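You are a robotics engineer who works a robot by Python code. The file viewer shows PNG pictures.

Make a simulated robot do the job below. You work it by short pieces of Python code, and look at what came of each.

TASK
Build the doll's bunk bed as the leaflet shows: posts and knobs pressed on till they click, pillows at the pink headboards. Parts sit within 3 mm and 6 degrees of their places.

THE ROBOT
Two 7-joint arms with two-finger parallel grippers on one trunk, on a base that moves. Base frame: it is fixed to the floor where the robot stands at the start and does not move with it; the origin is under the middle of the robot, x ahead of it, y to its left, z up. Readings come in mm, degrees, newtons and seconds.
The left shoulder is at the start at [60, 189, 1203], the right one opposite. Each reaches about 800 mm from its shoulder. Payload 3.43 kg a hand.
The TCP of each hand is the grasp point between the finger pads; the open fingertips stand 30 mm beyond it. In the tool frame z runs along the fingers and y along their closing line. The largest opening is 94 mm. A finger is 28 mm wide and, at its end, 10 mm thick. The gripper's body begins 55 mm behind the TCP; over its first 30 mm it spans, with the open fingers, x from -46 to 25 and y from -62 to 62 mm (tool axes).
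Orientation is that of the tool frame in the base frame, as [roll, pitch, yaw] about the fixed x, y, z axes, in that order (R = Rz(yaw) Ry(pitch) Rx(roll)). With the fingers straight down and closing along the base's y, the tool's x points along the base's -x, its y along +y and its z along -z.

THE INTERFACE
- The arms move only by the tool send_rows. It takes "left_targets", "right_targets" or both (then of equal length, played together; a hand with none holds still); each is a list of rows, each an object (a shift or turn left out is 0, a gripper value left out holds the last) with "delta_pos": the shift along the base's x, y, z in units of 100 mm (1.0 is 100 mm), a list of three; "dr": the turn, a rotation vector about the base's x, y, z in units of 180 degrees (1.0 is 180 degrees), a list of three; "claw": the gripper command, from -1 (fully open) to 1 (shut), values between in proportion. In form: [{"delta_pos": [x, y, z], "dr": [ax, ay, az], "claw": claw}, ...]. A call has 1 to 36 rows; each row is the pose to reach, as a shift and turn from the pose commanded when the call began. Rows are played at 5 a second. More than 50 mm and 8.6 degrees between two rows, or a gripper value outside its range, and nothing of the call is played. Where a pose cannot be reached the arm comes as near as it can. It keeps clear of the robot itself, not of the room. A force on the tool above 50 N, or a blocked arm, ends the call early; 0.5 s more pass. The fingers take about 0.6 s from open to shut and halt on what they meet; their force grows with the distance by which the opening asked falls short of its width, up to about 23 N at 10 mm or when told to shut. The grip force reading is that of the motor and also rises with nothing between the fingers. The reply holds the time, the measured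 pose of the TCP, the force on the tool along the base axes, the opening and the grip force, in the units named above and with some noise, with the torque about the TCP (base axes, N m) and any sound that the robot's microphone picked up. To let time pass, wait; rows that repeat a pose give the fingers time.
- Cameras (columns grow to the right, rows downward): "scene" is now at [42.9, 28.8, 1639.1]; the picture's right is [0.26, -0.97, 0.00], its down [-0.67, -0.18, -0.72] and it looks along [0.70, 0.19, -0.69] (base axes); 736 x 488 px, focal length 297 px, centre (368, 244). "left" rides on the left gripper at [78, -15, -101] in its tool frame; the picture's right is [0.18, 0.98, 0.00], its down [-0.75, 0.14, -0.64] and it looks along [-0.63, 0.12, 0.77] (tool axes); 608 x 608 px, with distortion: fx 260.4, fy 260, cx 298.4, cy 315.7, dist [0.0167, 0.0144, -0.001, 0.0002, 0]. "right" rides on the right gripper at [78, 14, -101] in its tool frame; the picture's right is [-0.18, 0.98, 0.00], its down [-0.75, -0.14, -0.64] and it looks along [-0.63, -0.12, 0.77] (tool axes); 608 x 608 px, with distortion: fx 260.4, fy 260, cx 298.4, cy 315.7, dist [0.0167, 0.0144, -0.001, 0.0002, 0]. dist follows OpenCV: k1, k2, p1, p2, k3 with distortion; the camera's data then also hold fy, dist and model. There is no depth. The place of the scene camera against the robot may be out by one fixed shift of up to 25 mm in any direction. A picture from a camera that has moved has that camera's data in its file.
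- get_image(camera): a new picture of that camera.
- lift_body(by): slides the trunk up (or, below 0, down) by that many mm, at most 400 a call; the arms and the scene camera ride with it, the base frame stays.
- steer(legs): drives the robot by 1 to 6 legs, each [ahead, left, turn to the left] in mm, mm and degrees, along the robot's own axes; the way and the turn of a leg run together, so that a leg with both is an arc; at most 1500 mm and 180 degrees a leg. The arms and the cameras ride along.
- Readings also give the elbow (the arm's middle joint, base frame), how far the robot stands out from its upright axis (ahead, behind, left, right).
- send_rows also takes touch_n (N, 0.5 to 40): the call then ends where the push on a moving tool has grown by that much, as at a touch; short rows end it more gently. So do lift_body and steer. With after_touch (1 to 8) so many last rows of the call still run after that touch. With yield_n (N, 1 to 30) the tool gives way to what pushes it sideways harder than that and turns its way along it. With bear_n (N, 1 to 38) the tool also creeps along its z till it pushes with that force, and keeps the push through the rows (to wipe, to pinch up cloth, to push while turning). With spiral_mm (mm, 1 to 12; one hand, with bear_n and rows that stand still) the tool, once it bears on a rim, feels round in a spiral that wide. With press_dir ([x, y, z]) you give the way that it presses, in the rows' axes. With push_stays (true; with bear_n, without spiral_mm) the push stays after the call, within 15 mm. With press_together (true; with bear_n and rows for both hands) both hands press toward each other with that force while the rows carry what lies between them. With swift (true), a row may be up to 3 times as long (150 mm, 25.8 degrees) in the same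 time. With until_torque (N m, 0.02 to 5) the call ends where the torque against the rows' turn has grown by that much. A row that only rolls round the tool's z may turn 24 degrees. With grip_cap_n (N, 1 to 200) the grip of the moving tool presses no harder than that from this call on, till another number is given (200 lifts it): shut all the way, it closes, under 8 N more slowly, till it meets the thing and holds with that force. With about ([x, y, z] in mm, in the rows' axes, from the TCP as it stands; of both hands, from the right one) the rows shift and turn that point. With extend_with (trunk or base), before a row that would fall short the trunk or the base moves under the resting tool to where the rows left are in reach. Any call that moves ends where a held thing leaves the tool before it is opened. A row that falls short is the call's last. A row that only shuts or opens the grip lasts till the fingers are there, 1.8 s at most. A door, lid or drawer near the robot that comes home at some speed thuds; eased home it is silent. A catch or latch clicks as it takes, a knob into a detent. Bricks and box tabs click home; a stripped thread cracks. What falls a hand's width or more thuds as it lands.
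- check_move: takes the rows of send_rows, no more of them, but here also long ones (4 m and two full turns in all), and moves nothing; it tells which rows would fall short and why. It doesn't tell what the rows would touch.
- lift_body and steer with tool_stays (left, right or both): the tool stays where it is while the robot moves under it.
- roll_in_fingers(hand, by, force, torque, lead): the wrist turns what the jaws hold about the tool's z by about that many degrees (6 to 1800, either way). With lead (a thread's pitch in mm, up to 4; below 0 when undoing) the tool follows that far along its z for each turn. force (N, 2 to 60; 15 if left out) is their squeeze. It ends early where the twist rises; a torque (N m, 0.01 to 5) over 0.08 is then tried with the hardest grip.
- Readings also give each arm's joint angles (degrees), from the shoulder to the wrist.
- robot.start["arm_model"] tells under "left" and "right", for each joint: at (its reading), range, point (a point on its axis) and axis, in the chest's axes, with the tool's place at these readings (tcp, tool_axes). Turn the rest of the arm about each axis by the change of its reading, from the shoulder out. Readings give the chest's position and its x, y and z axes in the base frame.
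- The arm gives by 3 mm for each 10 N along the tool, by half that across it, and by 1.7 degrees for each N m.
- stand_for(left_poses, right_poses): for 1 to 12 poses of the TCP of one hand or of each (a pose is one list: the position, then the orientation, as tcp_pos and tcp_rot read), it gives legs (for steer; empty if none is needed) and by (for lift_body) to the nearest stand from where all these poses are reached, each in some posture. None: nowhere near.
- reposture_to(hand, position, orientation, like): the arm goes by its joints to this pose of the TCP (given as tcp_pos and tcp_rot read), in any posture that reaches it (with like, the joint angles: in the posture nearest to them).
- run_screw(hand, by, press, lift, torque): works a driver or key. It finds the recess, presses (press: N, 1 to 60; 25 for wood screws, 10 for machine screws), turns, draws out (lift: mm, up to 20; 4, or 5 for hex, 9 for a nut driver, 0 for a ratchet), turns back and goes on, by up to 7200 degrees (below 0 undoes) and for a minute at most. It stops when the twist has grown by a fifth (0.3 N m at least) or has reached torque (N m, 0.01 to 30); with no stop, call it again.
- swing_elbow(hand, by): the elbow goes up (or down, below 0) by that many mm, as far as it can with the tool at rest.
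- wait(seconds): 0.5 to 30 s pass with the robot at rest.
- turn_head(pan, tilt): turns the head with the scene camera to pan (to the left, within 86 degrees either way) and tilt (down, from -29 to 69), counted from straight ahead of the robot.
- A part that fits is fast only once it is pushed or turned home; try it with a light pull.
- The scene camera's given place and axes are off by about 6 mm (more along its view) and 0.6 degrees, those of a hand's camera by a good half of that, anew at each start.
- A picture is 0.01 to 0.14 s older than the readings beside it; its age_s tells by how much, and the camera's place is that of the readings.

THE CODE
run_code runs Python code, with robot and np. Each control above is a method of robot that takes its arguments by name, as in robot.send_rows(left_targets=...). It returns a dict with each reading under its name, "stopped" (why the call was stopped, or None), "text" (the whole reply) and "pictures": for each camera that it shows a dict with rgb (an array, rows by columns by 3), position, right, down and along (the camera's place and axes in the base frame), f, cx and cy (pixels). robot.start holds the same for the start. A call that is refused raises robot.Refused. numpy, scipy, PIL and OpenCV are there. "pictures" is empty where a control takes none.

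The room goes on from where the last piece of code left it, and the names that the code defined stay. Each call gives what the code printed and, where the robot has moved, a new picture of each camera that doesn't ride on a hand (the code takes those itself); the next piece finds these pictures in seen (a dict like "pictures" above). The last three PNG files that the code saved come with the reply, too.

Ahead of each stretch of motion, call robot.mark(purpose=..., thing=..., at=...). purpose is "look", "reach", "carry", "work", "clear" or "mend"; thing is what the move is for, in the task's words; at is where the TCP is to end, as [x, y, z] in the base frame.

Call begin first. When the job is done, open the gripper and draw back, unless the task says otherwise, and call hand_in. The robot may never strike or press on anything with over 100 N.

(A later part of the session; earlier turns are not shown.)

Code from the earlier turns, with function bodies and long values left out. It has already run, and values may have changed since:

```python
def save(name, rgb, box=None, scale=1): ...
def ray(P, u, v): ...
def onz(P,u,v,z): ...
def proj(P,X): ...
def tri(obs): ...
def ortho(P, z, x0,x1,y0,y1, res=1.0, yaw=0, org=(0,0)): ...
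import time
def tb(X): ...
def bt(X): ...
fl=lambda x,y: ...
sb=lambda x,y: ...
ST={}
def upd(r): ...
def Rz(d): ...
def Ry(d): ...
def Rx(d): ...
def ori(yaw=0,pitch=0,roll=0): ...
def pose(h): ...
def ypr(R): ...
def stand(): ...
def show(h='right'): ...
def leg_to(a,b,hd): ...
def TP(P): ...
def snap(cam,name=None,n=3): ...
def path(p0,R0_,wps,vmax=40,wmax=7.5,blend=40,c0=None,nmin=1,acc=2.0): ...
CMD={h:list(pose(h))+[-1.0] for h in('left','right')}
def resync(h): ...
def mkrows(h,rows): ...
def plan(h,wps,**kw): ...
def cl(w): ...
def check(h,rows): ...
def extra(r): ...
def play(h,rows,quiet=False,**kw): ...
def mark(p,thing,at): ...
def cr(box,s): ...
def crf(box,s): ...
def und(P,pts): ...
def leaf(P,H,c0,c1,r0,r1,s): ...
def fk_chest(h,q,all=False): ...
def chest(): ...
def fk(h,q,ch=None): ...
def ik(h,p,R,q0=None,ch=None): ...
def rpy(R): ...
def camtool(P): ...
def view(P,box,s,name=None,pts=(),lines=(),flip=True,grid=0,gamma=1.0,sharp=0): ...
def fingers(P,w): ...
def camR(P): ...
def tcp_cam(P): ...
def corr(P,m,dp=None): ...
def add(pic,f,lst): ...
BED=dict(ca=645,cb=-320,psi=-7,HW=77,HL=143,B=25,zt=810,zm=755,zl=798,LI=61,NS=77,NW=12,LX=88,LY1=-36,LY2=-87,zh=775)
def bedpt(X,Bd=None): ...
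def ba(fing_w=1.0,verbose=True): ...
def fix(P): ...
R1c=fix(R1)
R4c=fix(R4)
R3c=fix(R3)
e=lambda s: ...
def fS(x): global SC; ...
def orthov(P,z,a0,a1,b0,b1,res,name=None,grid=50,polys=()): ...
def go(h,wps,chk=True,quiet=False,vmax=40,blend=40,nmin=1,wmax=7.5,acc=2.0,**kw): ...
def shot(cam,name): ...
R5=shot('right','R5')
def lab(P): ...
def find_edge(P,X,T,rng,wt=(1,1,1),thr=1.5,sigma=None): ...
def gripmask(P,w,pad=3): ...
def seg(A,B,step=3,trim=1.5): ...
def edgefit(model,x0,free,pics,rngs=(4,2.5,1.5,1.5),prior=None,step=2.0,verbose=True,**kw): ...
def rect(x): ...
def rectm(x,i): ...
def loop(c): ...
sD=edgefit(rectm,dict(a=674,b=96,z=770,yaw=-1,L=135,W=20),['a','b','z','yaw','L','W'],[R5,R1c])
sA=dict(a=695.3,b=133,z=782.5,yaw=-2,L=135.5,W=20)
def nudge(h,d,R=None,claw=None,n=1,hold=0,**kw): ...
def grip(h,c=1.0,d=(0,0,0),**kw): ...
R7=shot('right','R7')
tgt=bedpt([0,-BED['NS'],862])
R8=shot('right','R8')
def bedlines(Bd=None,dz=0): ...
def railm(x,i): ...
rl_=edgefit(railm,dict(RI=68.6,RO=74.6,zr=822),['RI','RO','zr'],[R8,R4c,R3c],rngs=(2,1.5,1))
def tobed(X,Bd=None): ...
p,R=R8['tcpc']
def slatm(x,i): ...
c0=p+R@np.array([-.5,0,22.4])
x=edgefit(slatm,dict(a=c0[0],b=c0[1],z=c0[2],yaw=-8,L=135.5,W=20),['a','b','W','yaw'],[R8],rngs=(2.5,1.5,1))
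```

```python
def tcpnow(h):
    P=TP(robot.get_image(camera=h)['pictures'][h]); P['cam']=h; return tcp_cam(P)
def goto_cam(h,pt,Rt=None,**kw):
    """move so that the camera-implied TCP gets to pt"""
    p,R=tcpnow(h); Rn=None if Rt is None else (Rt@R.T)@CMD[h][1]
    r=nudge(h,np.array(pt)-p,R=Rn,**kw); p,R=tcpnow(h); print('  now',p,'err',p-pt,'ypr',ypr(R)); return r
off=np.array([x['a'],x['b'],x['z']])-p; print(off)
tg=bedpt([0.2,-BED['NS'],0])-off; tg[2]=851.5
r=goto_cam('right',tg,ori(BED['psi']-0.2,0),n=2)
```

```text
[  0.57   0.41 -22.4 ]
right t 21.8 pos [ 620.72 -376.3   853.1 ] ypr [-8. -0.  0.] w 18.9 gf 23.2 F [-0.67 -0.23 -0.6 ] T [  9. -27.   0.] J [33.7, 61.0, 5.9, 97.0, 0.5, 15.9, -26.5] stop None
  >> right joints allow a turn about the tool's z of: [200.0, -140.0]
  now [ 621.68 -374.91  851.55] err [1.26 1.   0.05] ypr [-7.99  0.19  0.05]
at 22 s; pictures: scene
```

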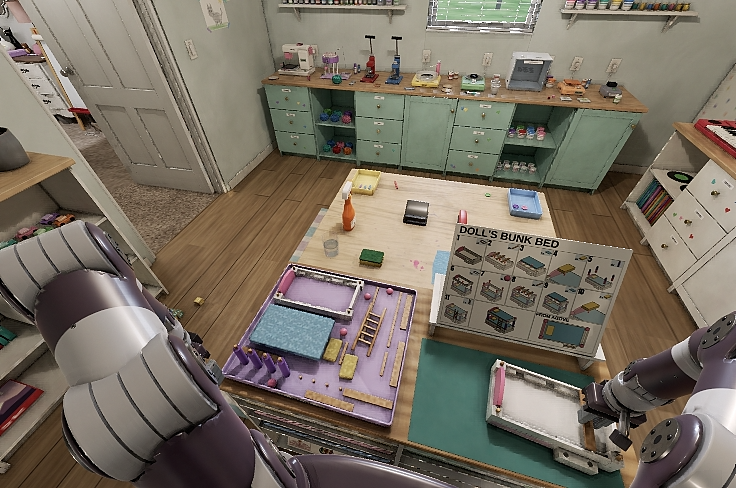

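```python
tg[2]=849
r=goto_cam('right',tg,n=1)
```

```text
right t 22.2 pos [ 620.99 -376.43  850.6 ] ypr [-7.8  0.5  0.1] w 18.9 gf 22.5 F [-0.41  0.31  3.2 ] T [ -15. -215.   50.] J [33.9, 61.2, 6.0, 96.8, 1.3, 15.5, -27.5] stop None
  >> right joints allow a turn about the tool's z of: [200.0, -140.0]
  now [ 621.5  -376.39  849.3 ] err [ 1.09 -0.49  0.3 ] ypr [-7.84  0.65 -0.05]
at 22 s; pictures: scene
```

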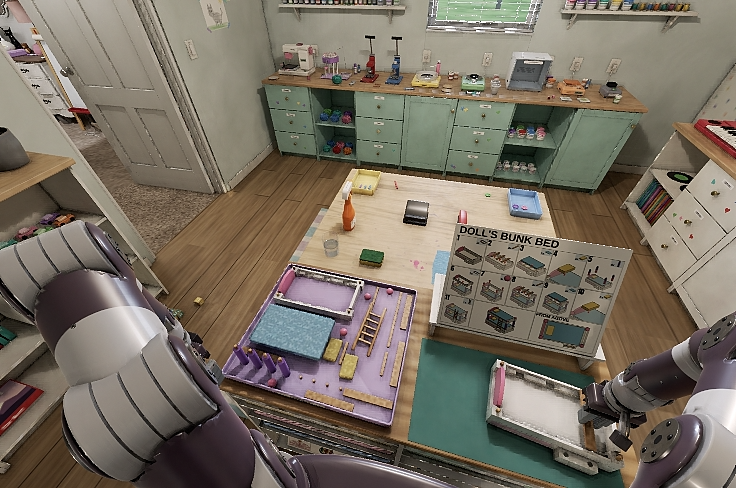

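```python
r=nudge('right',Rz(-8)@np.array([-1.1,0,0.3]),hold=1)
p,R=tcpnow('right'); print(p-tg,ypr(R))
```

```text
right t 23.1 pos [ 620.35 -375.68  849.6 ] ypr [-8.   0.2  0.1] w 18.9 gf 22.7 F [ 0.99 -0.25  0.  ] T [-9.  4.  0.] J [33.8, 61.4, 6.0, 96.7, 0.6, 15.8, -26.6] stop None
  >> right joints allow a turn about the tool's z of: [200.0, -140.0]
[ 0.96 -1.13 -1.32] [-8.11  0.12 -0.04]
at 23 s; pictures: scene
```

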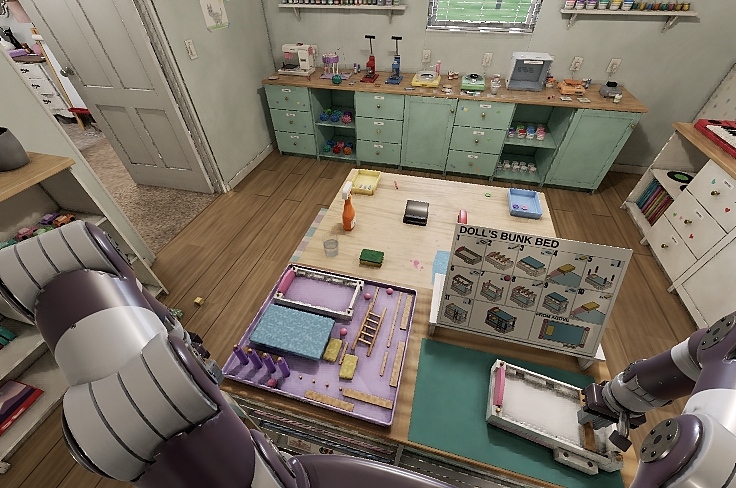

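```python
BED.update(RI=68.5,zr=822.3)
def bedsegs(Bd,parts=('rail','ledge','block','lad'),dz=0):
    HW,HL,B,zt,zl,LI,NS,NW,RI,zr=[Bd[k] for k in('HW','HL','B','zt','zl','LI','NS','NW','RI','zr')]; S=[]
    for sx in(1,-1):
        if 'rail' in parts:
            for y0,y1 in[(-112,-40),(-40,40),(40,112)]:
                S+=[((sx*RI,y0,zr),(sx*RI,y1,zr)),((sx*HW,y0,zr),(sx*HW,y1,zr))]
        if 'ledge' in parts:
            for y0,y1 in[(HL-B,NS+NW),(NS-NW,NW),(-NW,-NS+NW),(-NS-NW,-HL+B)]:
                S.append(((sx*LI,y0-2,zl),(sx*LI,y1+2,zl)))
                for y in(y0,y1):
                    if abs(y)<100: S.append(((sx*(LI+1),y,zl),(sx*(LI+8),y,zl)))
        if 'block' in parts:
            for sy in(1,-1):
                c=[(sx*x,sy*y,zt) for x,y in[(HW,HL),(HW-B,HL),(HW-B,HL-B),(HW,HL-B),(HW,HL)]]
                S+=[(c[0],c[1]),(c[2],c[3]),(c[3],c[4])]
    if 'lad' in parts:
        for y in(Bd['LY1'],Bd['LY2']):
            t=np.linspace(0,2*np.pi,13); c=[(-Bd['LX']+Bd.get('LR',5.5)*np.cos(a),y+Bd.get('LR',5.5)*np.sin(a),Bd['zh']) for a in t]
            S+=[(c[k],c[k+1]) for k in range(12)]
    return [(bedpt(np.array(a)+[0,0,dz],Bd),bedpt(np.array(b)+[0,0,dz],Bd)) for a,b in S]
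def track(P,parts=('rail','ledge','block','lad'),free=('ca','cb','psi','dz'),B0=None,rngs=(3,2,1.3)):
    x=edgefit(lambda x,i:bedsegs(x,parts,x['dz']),{'dz':0.,**(B0 or BED)},list(free),[P],rngs=rngs,step=1.5); return x
R9=gripmask(shot('right','R9'),18.9)
for P in(R4c,R3c,R1c,R8,R9): xb=track(P)
view(R9,(140,230,500,560),4,'a.png',lines=[list(s) for s in bedsegs(xb,dz=xb['dz'])],sharp=.7,gamma=.8)
p,R=R9['tcpc']; print(tobed(p+off,xb))
```

```text
R9 tcp by cam [ 621.37 -377.04  847.68] [-8.11  0.12 -0.04] cmd diff [ 0.71 -0.89 -3.21]
{'ca': 631.06, 'cb': -301.91, 'psi': -7.99, 'dz': 0.02} n 546 med 0.3
{'ca': 630.9, 'cb': -300.55, 'psi': -8.11, 'dz': 0.78} n 329 med 0.2
{'ca': 631.74, 'cb': -301.94, 'psi': -8.12, 'dz': -0.95} n 285 med 0.21
{'ca': 631.5, 'cb': -301.63, 'psi': -8.02, 'dz': 0.75} n 279 med 0.33
{'ca': 631.09, 'cb': -302.88, 'psi': -8.23, 'dz': 0.78} n 176 med 0.31
[  1.51 -74.3  825.28]
at 23 s; pictures: a.png
```

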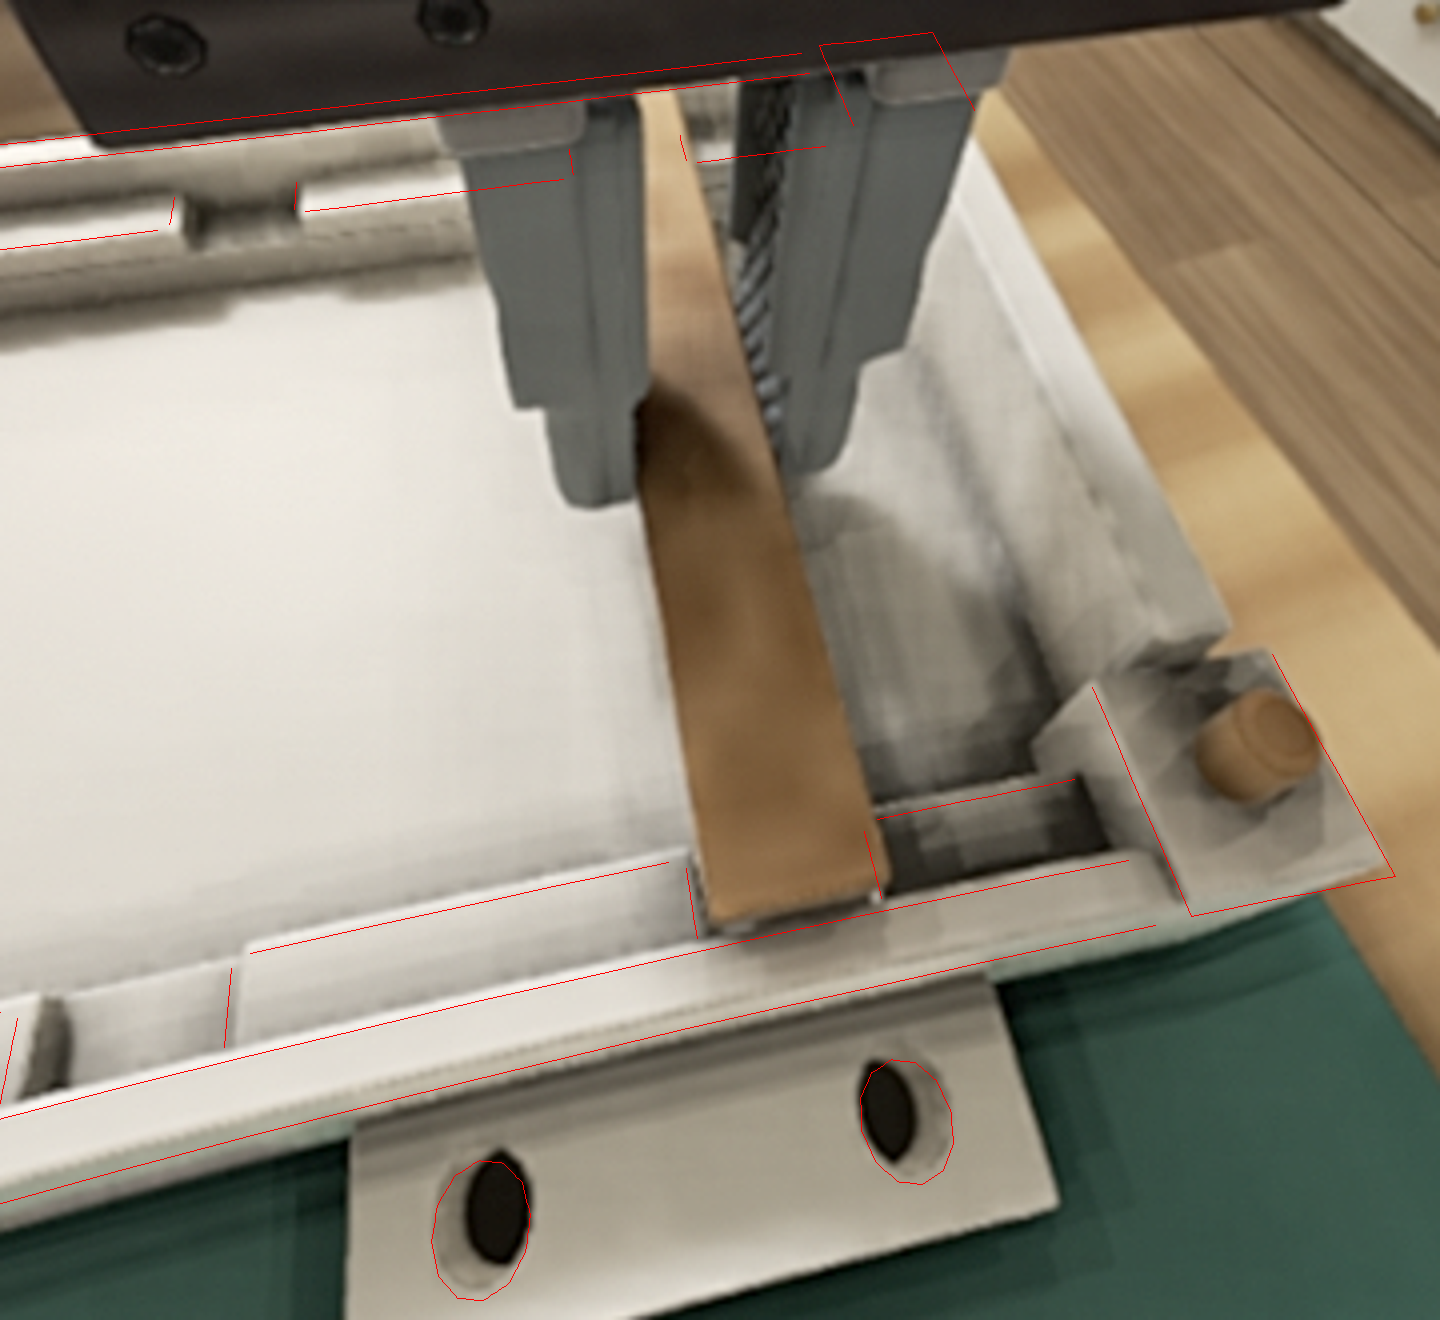

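```python
def score(P,segs,rng=1.5):
    X=[];T=[]
    for A,B in segs:
        n=int(np.clip(np.linalg.norm(B-A)/1.5,1,25)); t=(np.arange(n)+1)/(n+1); X.append(A+t[:,None]*(B-A)); T.append(np.tile((B-A)/np.linalg.norm(B-A),(n,1)))
    X=np.vstack(X);T=np.vstack(T); q,nn,ok=find_edge(P,X,T,rng); d=((proj(P,X)-q)*nn).sum(1)
    return float((ok*np.exp(-.5*(d/.6)**2)).sum())
def track2(P,parts=('rail','ledge','block','lad'),B0=None,free=('ca','cb','psi','dz'),sp=1.5):
    B0=B0 or BED; res=[]
    for da in(-sp,0,sp):
        for db in(-sp,0,sp):
            b={'dz':0.,**B0}; b['ca']+=da; b['cb']+=db
            x=edgefit(lambda x,i:bedsegs(x,parts,x['dz']),b,list(free),[P],rngs=(3,2,1.3),step=1.5,verbose=False)
            res.append((score(P,bedsegs(x,parts,x['dz'])),x))
    res.sort(key=lambda t:-t[0]); x=res[0][1]
    print([round(r[0]) for r in res],{k:round(x[k],2) for k in free}); return x
t0=time.time()
for P in(R8,R9): xb=track2(P)
print(time.time()-t0)
view(R9,(140,230,500,560),4,'a.png',lines=[list(s) for s in bedsegs(xb,dz=xb['dz'])],sharp=.7,gamma=.8)
view(R8,(140,230,500,560),4,'b.png',lines=[list(s) for s in bedsegs(BED)],sharp=.7,gamma=.8)
```

```text
[200, 199, 195, 195, 191, 188, 185, 185, 180] {'ca': 631.66, 'cb': -302.22, 'psi': -7.93, 'dz': -0.69}
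[164, 152, 141, 141, 140, 125, 116, 116, 98] {'ca': 632.36, 'cb': -303.36, 'psi': -8.2, 'dz': -0.09}
16.75973391532898
at 23 s; pictures: a.png, b.png
```

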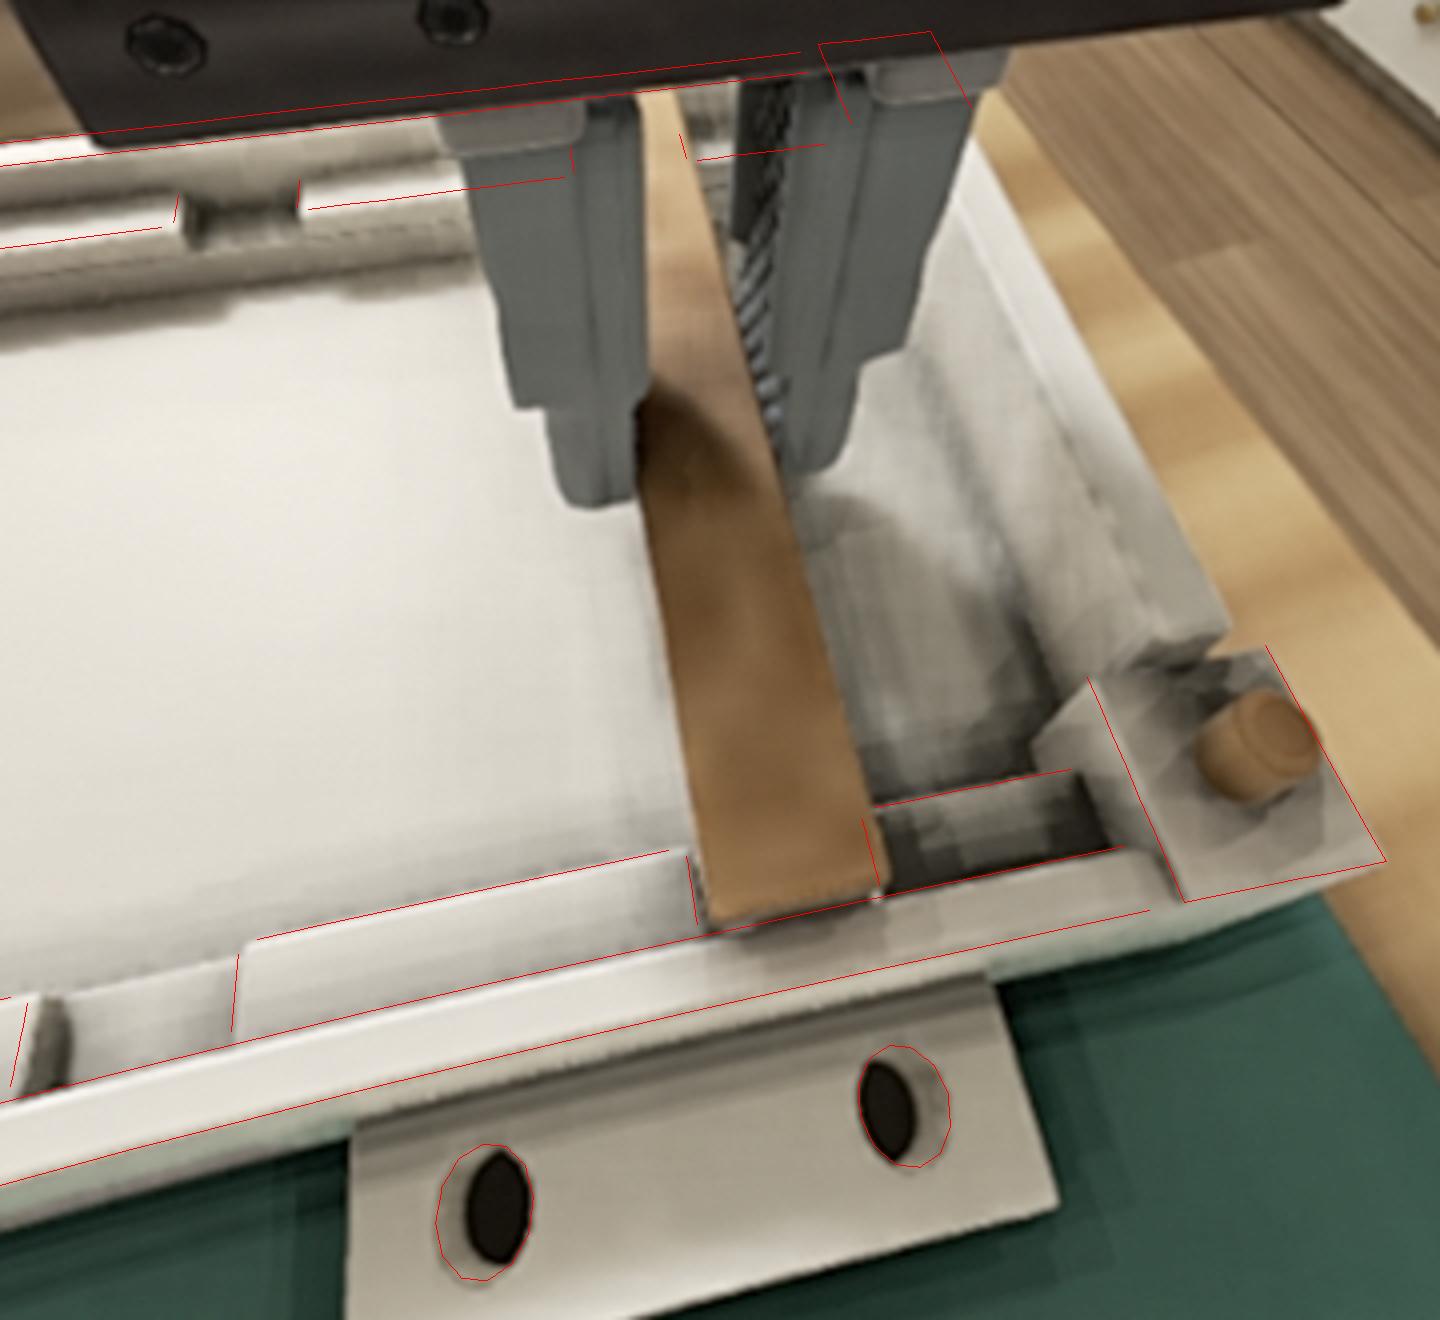

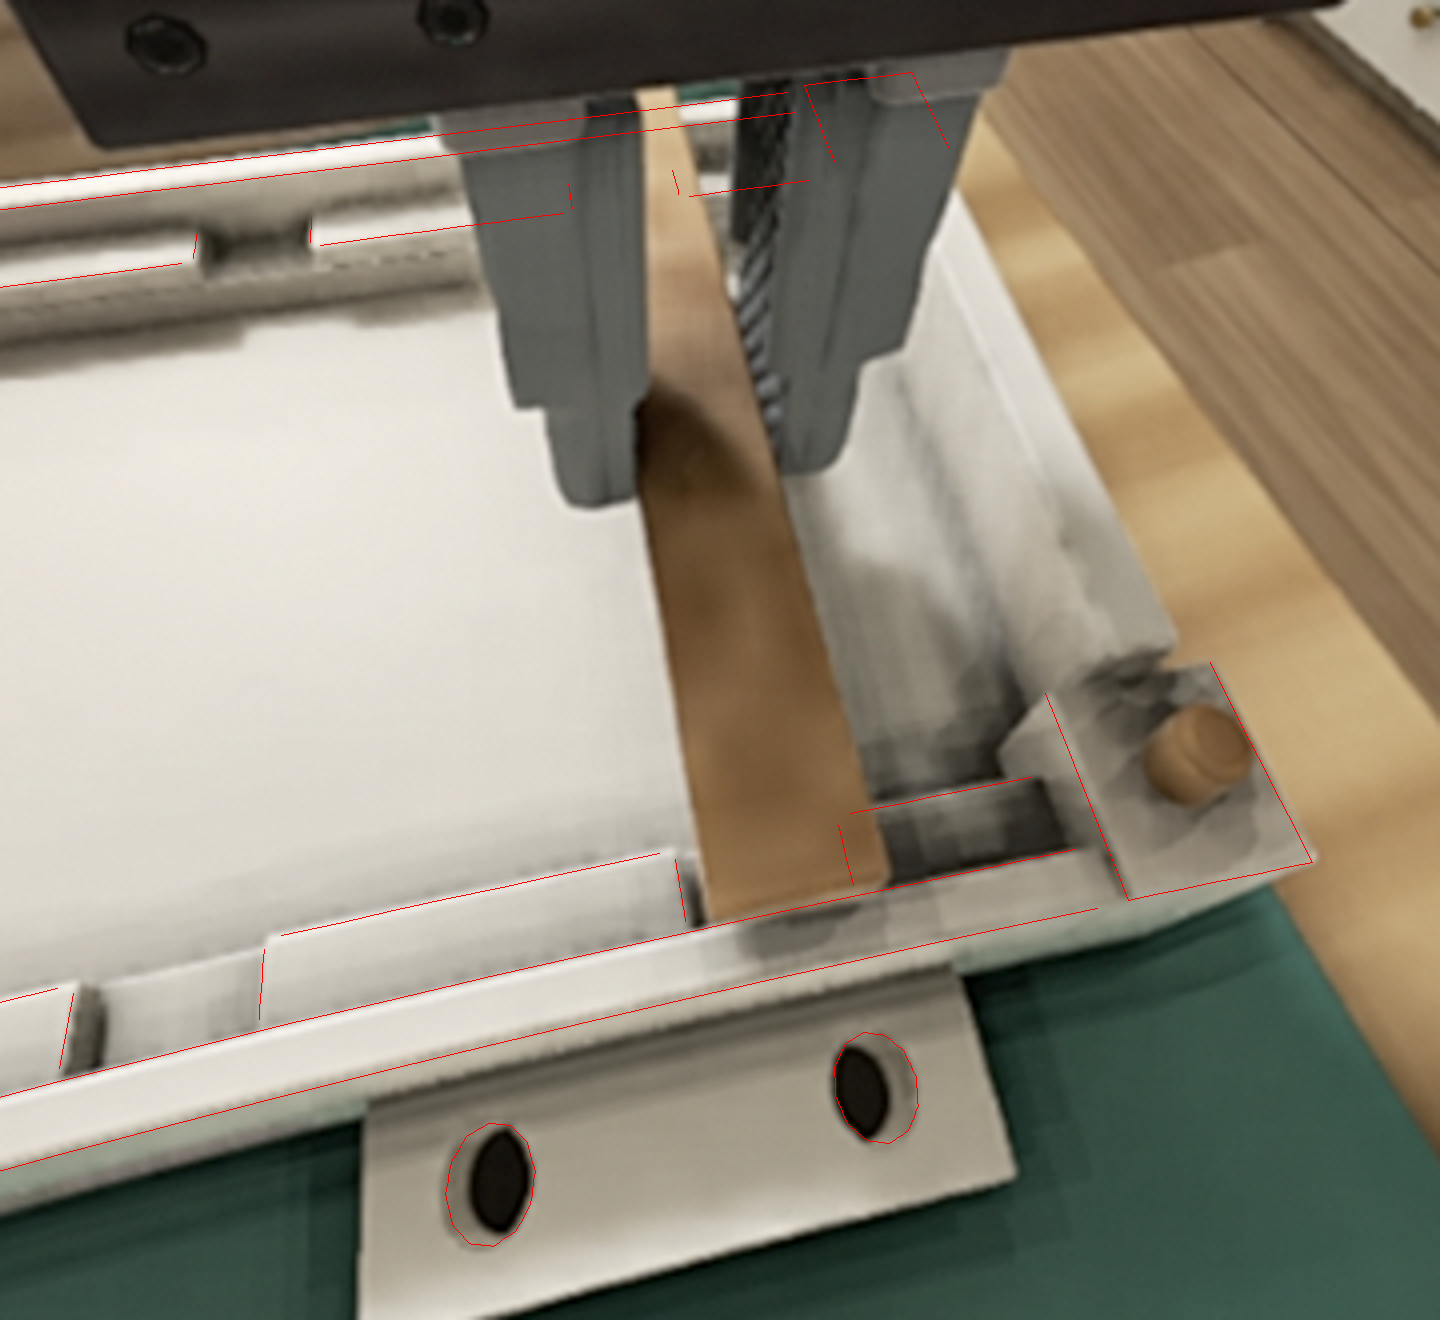

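```python
def descend(h,dz,d=(0,0),touch=4,step=4.5,**kw):
    p0,R0_,c0=CMD[h]; n=max(int(np.ceil(abs(dz)/step)),1)
    rows=[(p0+np.array([d[0]*min(1,2*(k+1)/n),d[1]*min(1,2*(k+1)/n),-dz*(k+1)/n]),R0_,c0) for k in range(n)]
    return play(h,rows,touch_n=touch,**kw)
r=descend('right',18,(0,-0.4),touch=3,step=3.5)
R10=gripmask(shot('right','R10'),18.9)
view(R10,(140,230,500,560),4,'a.png',sharp=.7,gamma=.8)
```

```text
right t 24.7 pos [ 619.74 -376.94  840.4 ] ypr [-8.   0.2  0.1] w 18.9 gf 23.0 F [ 0.75  0.64 -0.4 ] T [-9.  4.  0.] J [33.9, 62.8, 6.3, 95.6, 0.6, 15.1, -26.7] stop stopped in row 5 (right hand): the force on the tool changed by as much as was asked; the commanded pose now lies on the row's line, as far along as the tool got
  >> right joints allow a turn about the tool's z of: [200.0, -140.0] | stopped in row 5 (right hand): the force on the tool changed by as much as was asked; the commanded pose now lies on the row's line, as far along as the tool got
R10 tcp by cam [ 621.07 -376.83  838.93] [-7.98  0.17 -0.01] cmd diff [ 1.32  0.12 -1.47]
at 25 s; pictures: scene, a.png
```

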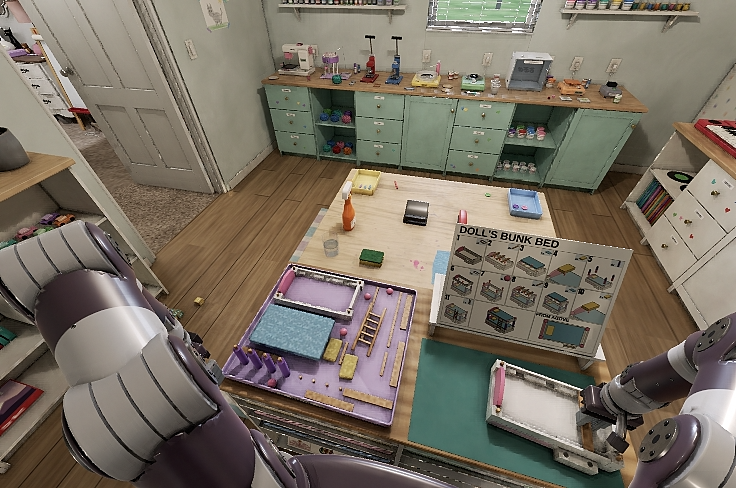

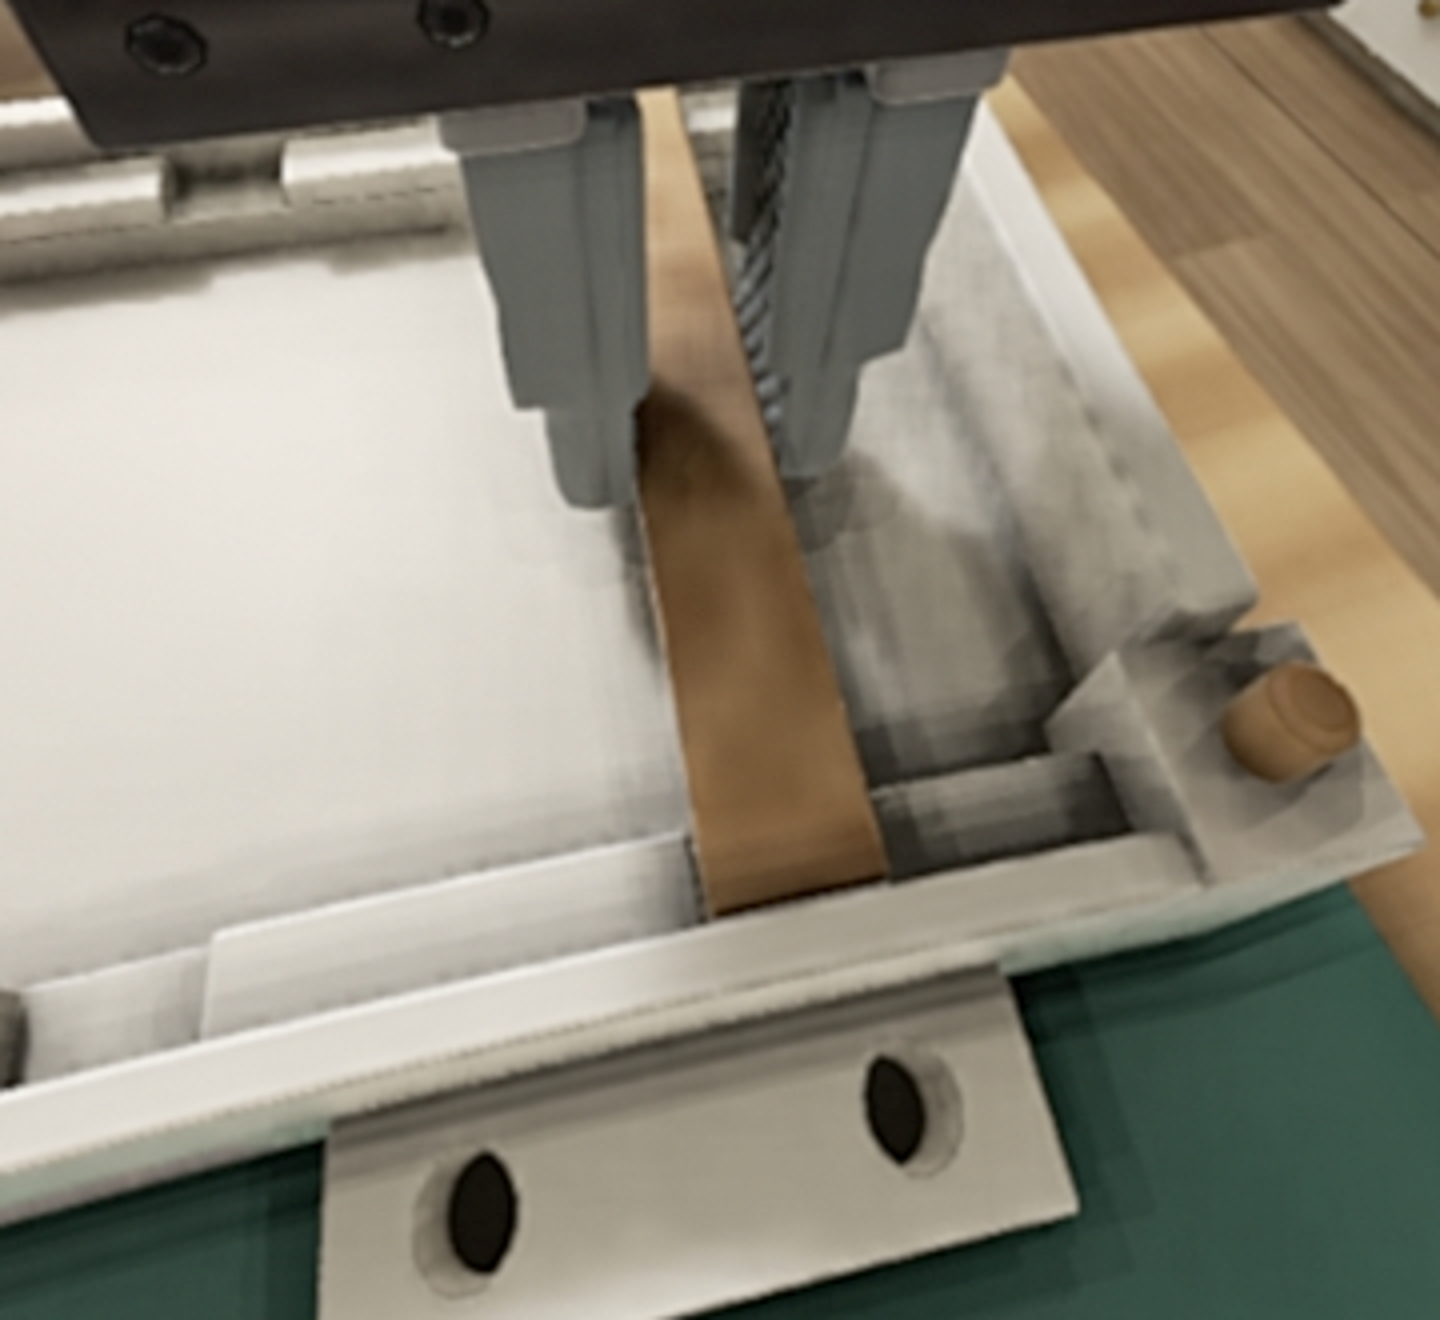

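```python
xb=track2(R10,sp=1.2); p,R=R10['tcpc']; print(tobed(p+off,xb)-[0,0,xb['dz']])
x=dict(a=(p+off)[0],b=(p+off)[1],z=(p+off)[2],yaw=ypr(R)[0]+.24,L=135.5,W=20)
view(R10,(290,400,390,480),13,'a.png',lines=[list(s) for s in bedsegs(xb,dz=xb['dz'])]+[loop(rect(x))],sharp=.7,gamma=.8)
```

```text
[169, 168, 167, 167, 149, 117, 111, 87, 86] {'ca': 632.02, 'cb': -302.85, 'psi': -8.16, 'dz': 0.35}
[  0.16 -74.3  816.17]
at 25 s; pictures: a.png
```

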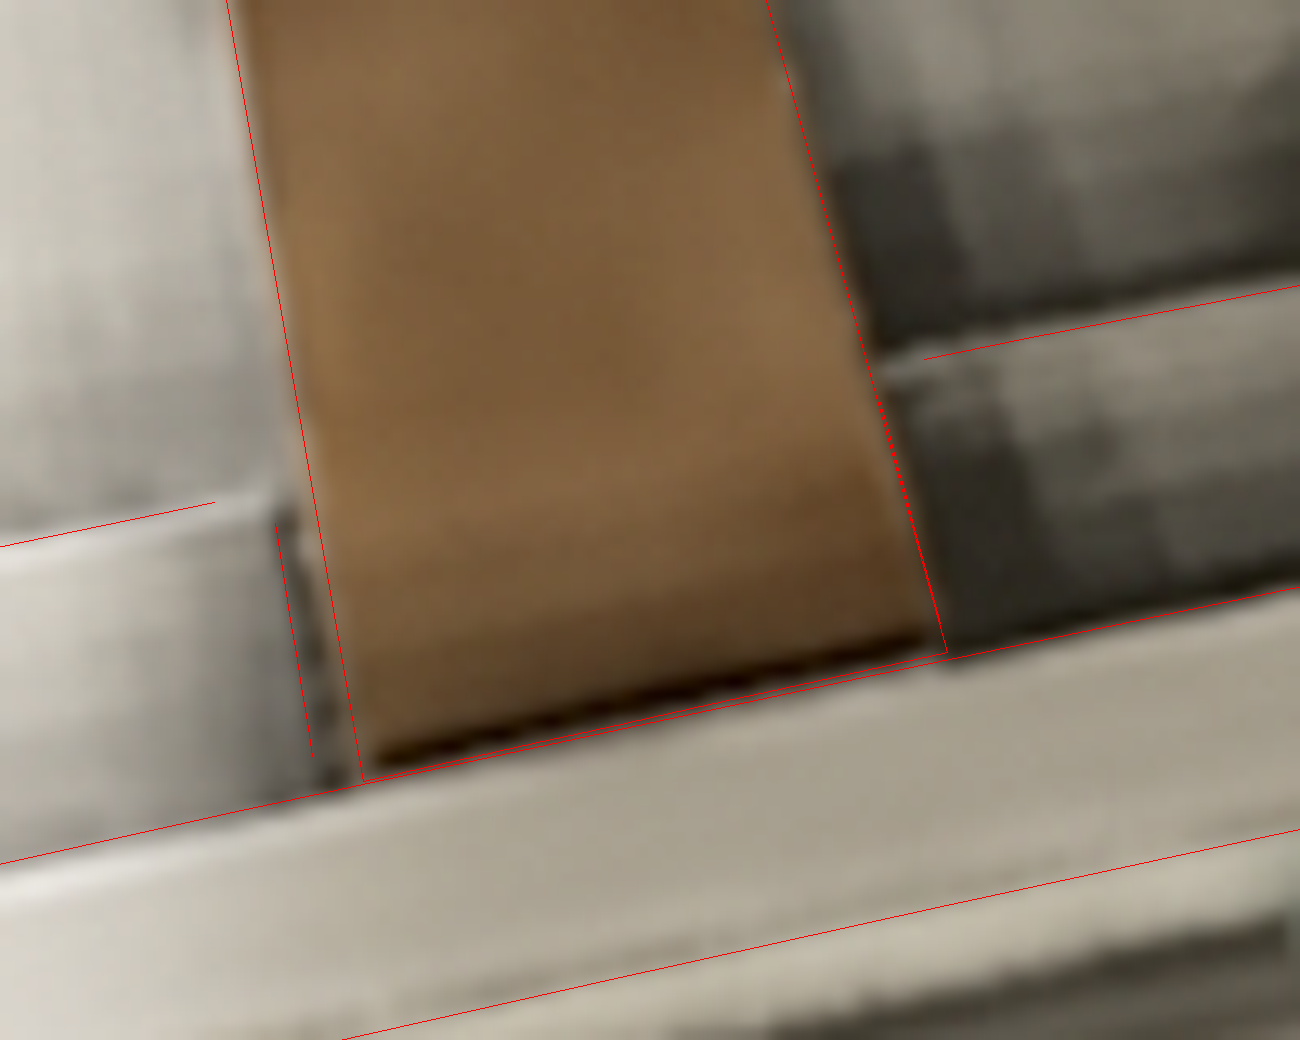

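```python
CMD['right'][1]=ori(-8.1,0.1)
r=nudge('right',(0,0,-3),n=2,hold=1); print(tcpnow('right')[0])
```

```text
right t 25.3 pos [ 619.47 -377.04  836.4 ] ypr [-8.   0.2  0.1] w 18.9 gf 22.8 F [-0.44 -0.23 -0.1 ] T [ 9. 18. 10.] J [33.9, 63.3, 6.4, 95.3, 0.6, 14.9, -26.8] stop None
  >> right joints allow a turn about the tool's z of: [200.0, -140.0]
[ 619.64 -376.6   834.83]
at 25 s; pictures: scene
```

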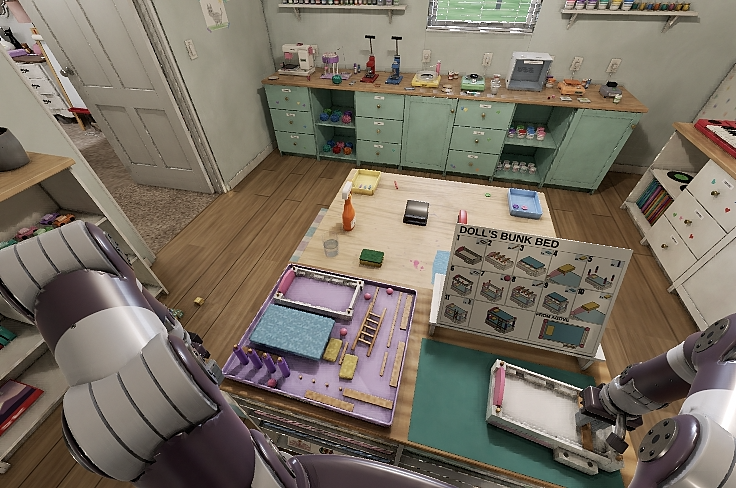

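```python
mark('clear','slat',CMD['right'][0]+[0,0,60])
r=grip('right',cl(33),quiet=True)
R11=gripmask(shot('right','R11'),33)
view(R11,(140,230,500,560),3,'a.png',sharp=.7,gamma=.8)
p=CMD['right'][0]; g=np.array([555.3,155.3,822])
mark('reach','slat',[555.3,155.3,800])
r=go('right',[(p+[0,0,85],None),([580,-60,925],ori(45,0)),(g+[0,0,45],ori(88.8,0)),(g,None)],blend=30,vmax=45)
R12=gripmask(shot('right','R12'),33)
sB=dict(a=555.3,b=155.3,z=774.5,yaw=88.8,L=135.5,W=20)
view(R12,(0,200,608,608),2.4,'b.png',lines=[loop(rect(sB)),loop(rect(sD))],sharp=.7,gamma=.8)
```

```text
>> right joints allow a turn about the tool's z of: [200.0, -140.0]
R11 tcp by cam [ 620.96 -377.08  835.7 ] [-8.03  0.2  -0.08] cmd diff [ 1.22 -0.13 -1.7 ]
right t 29.9 pos [556.61 154.84 821.5 ] ypr [88.8 -0.1  0.2] w 33.1 gf 0.1 F [ 0.18  0.14 -0.4 ] T [ -9. -18. -30.] J [-48.0, 63.5, 11.4, 90.0, 0.2, 15.3, -41.3] stop None
  >> right joints allow a turn about the tool's z of: [210.0, -130.0]
R12 tcp by cam [555.98 156.6  818.41] [88.86 -0.17  0.23] cmd diff [ 0.68  1.3  -3.59]
at 30 s; pictures: scene, a.png, b.png
```

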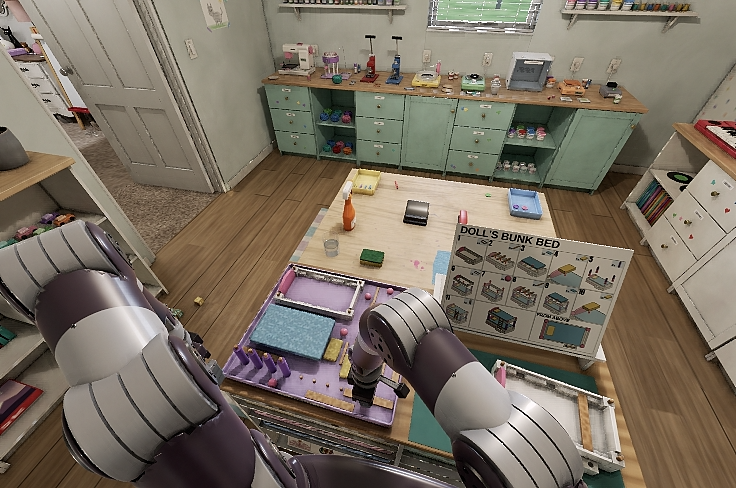

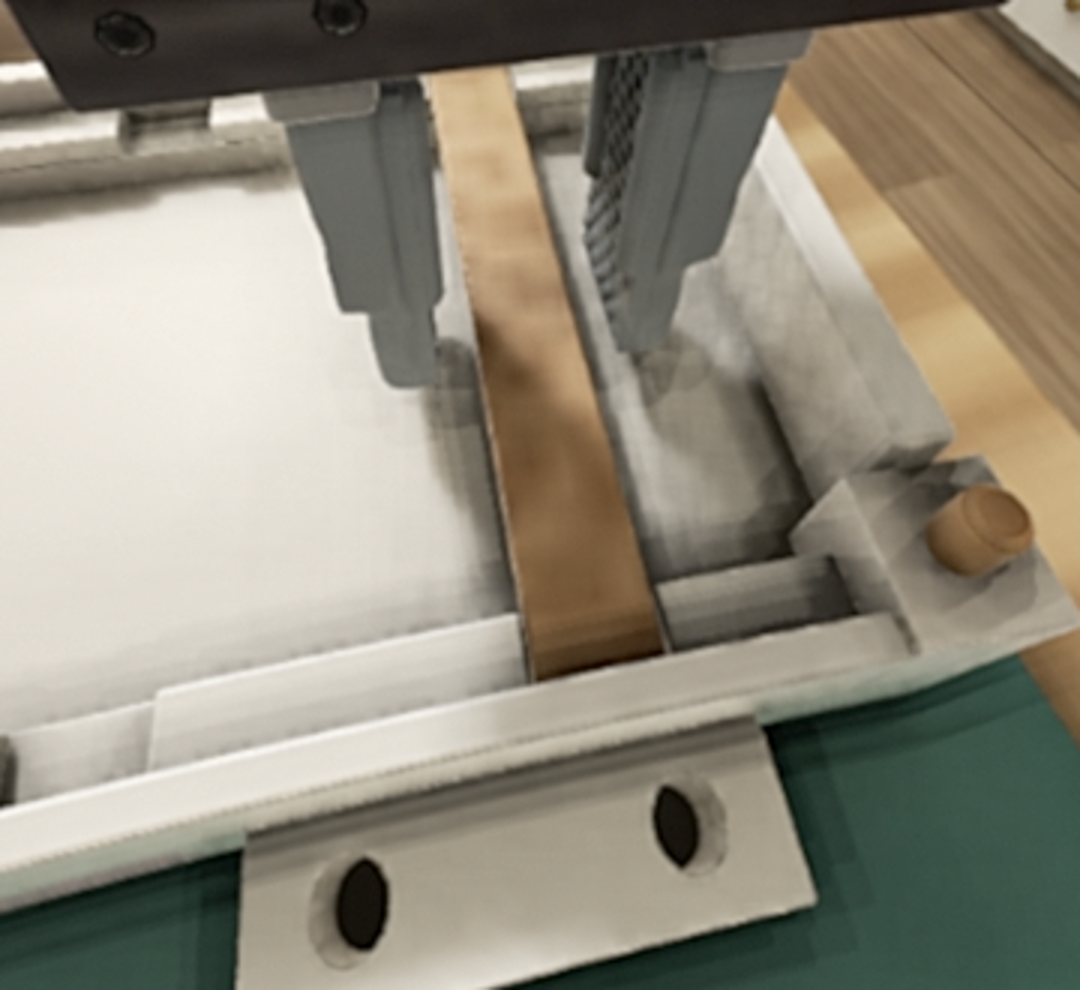

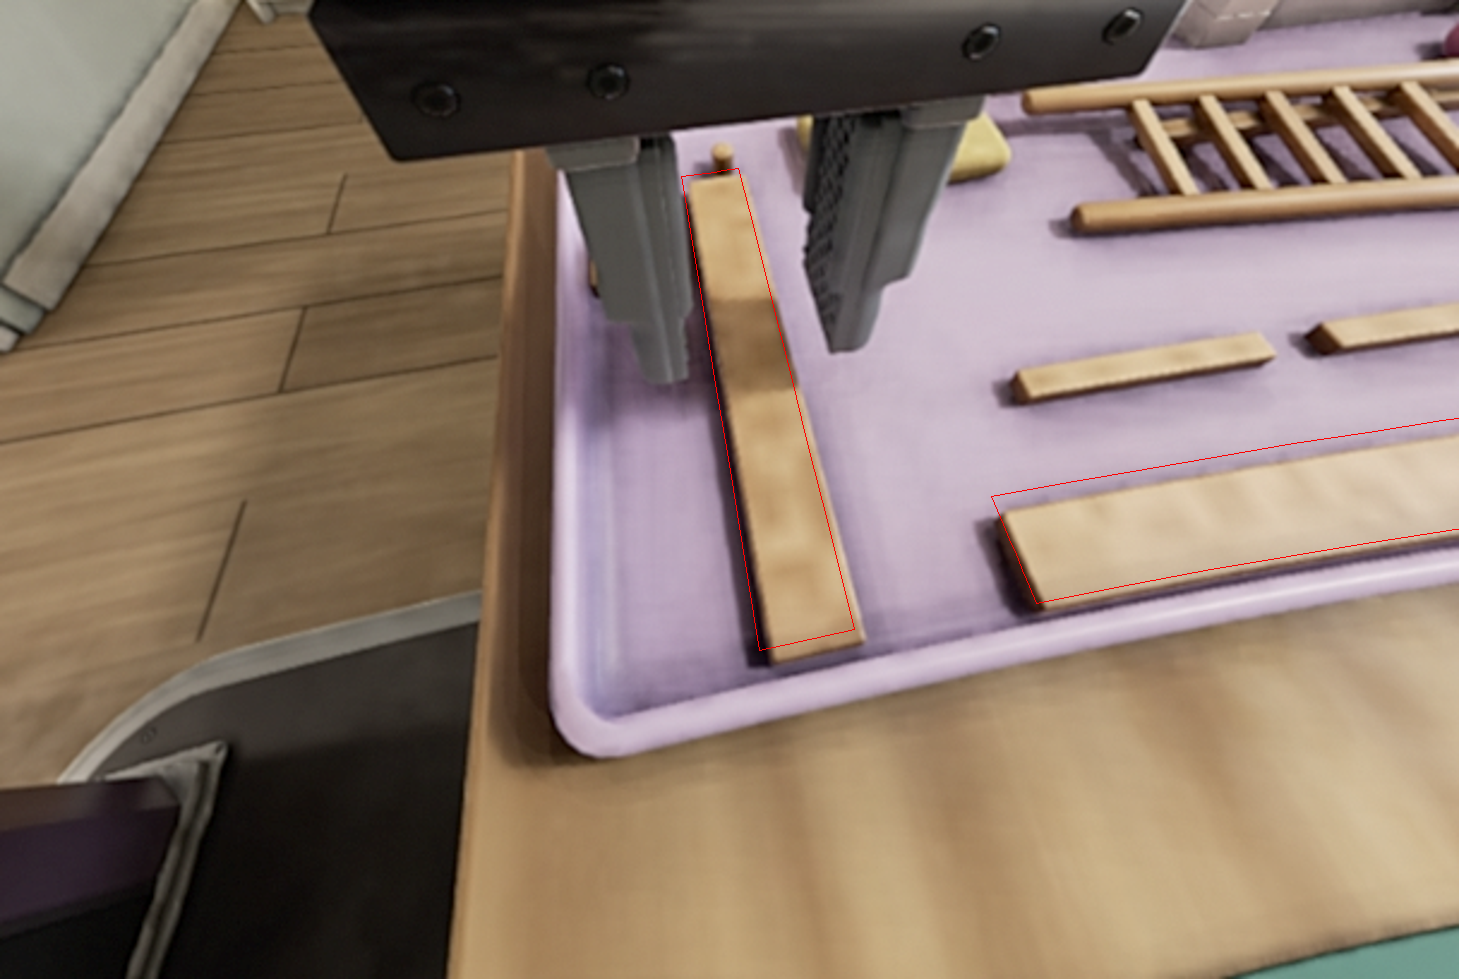

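```python
b5=edgefit(rectm,dict(a=555.3,b=155.3,z=775,yaw=88.8,L=135.5,W=20),['a','b','yaw','L','W'],[R5])
b12=edgefit(rectm,dict(a=556.5,b=153,z=775,yaw=88.8,L=135.5,W=20),['a','b','yaw','L','W'],[R12])
b12z=edgefit(rectm,dict(a=556.5,b=153,z=775,yaw=88.8,L=135.5,W=20),['a','b','yaw','z'],[R12])
view(R12,(240,250,400,500),5.5,'a.png',lines=[loop(rect(b12))],sharp=.7,gamma=.8)
orthov(R5,775,490,700,60,330,0.25,'b.png',grid=20)
```

```text
{'a': 555.67, 'b': 155.4, 'yaw': 88.8, 'L': 136.26, 'W': 19.95} n 68 med 0.11
{'a': 556.95, 'b': 143.42, 'yaw': 88.94, 'L': 116.05, 'W': 19.73} n 31 med 0.13
{'a': 556.96, 'b': 153.25, 'yaw': 89.08, 'z': 773.7} n 59 med 0.12
at 30 s; pictures: a.png, b.png
```

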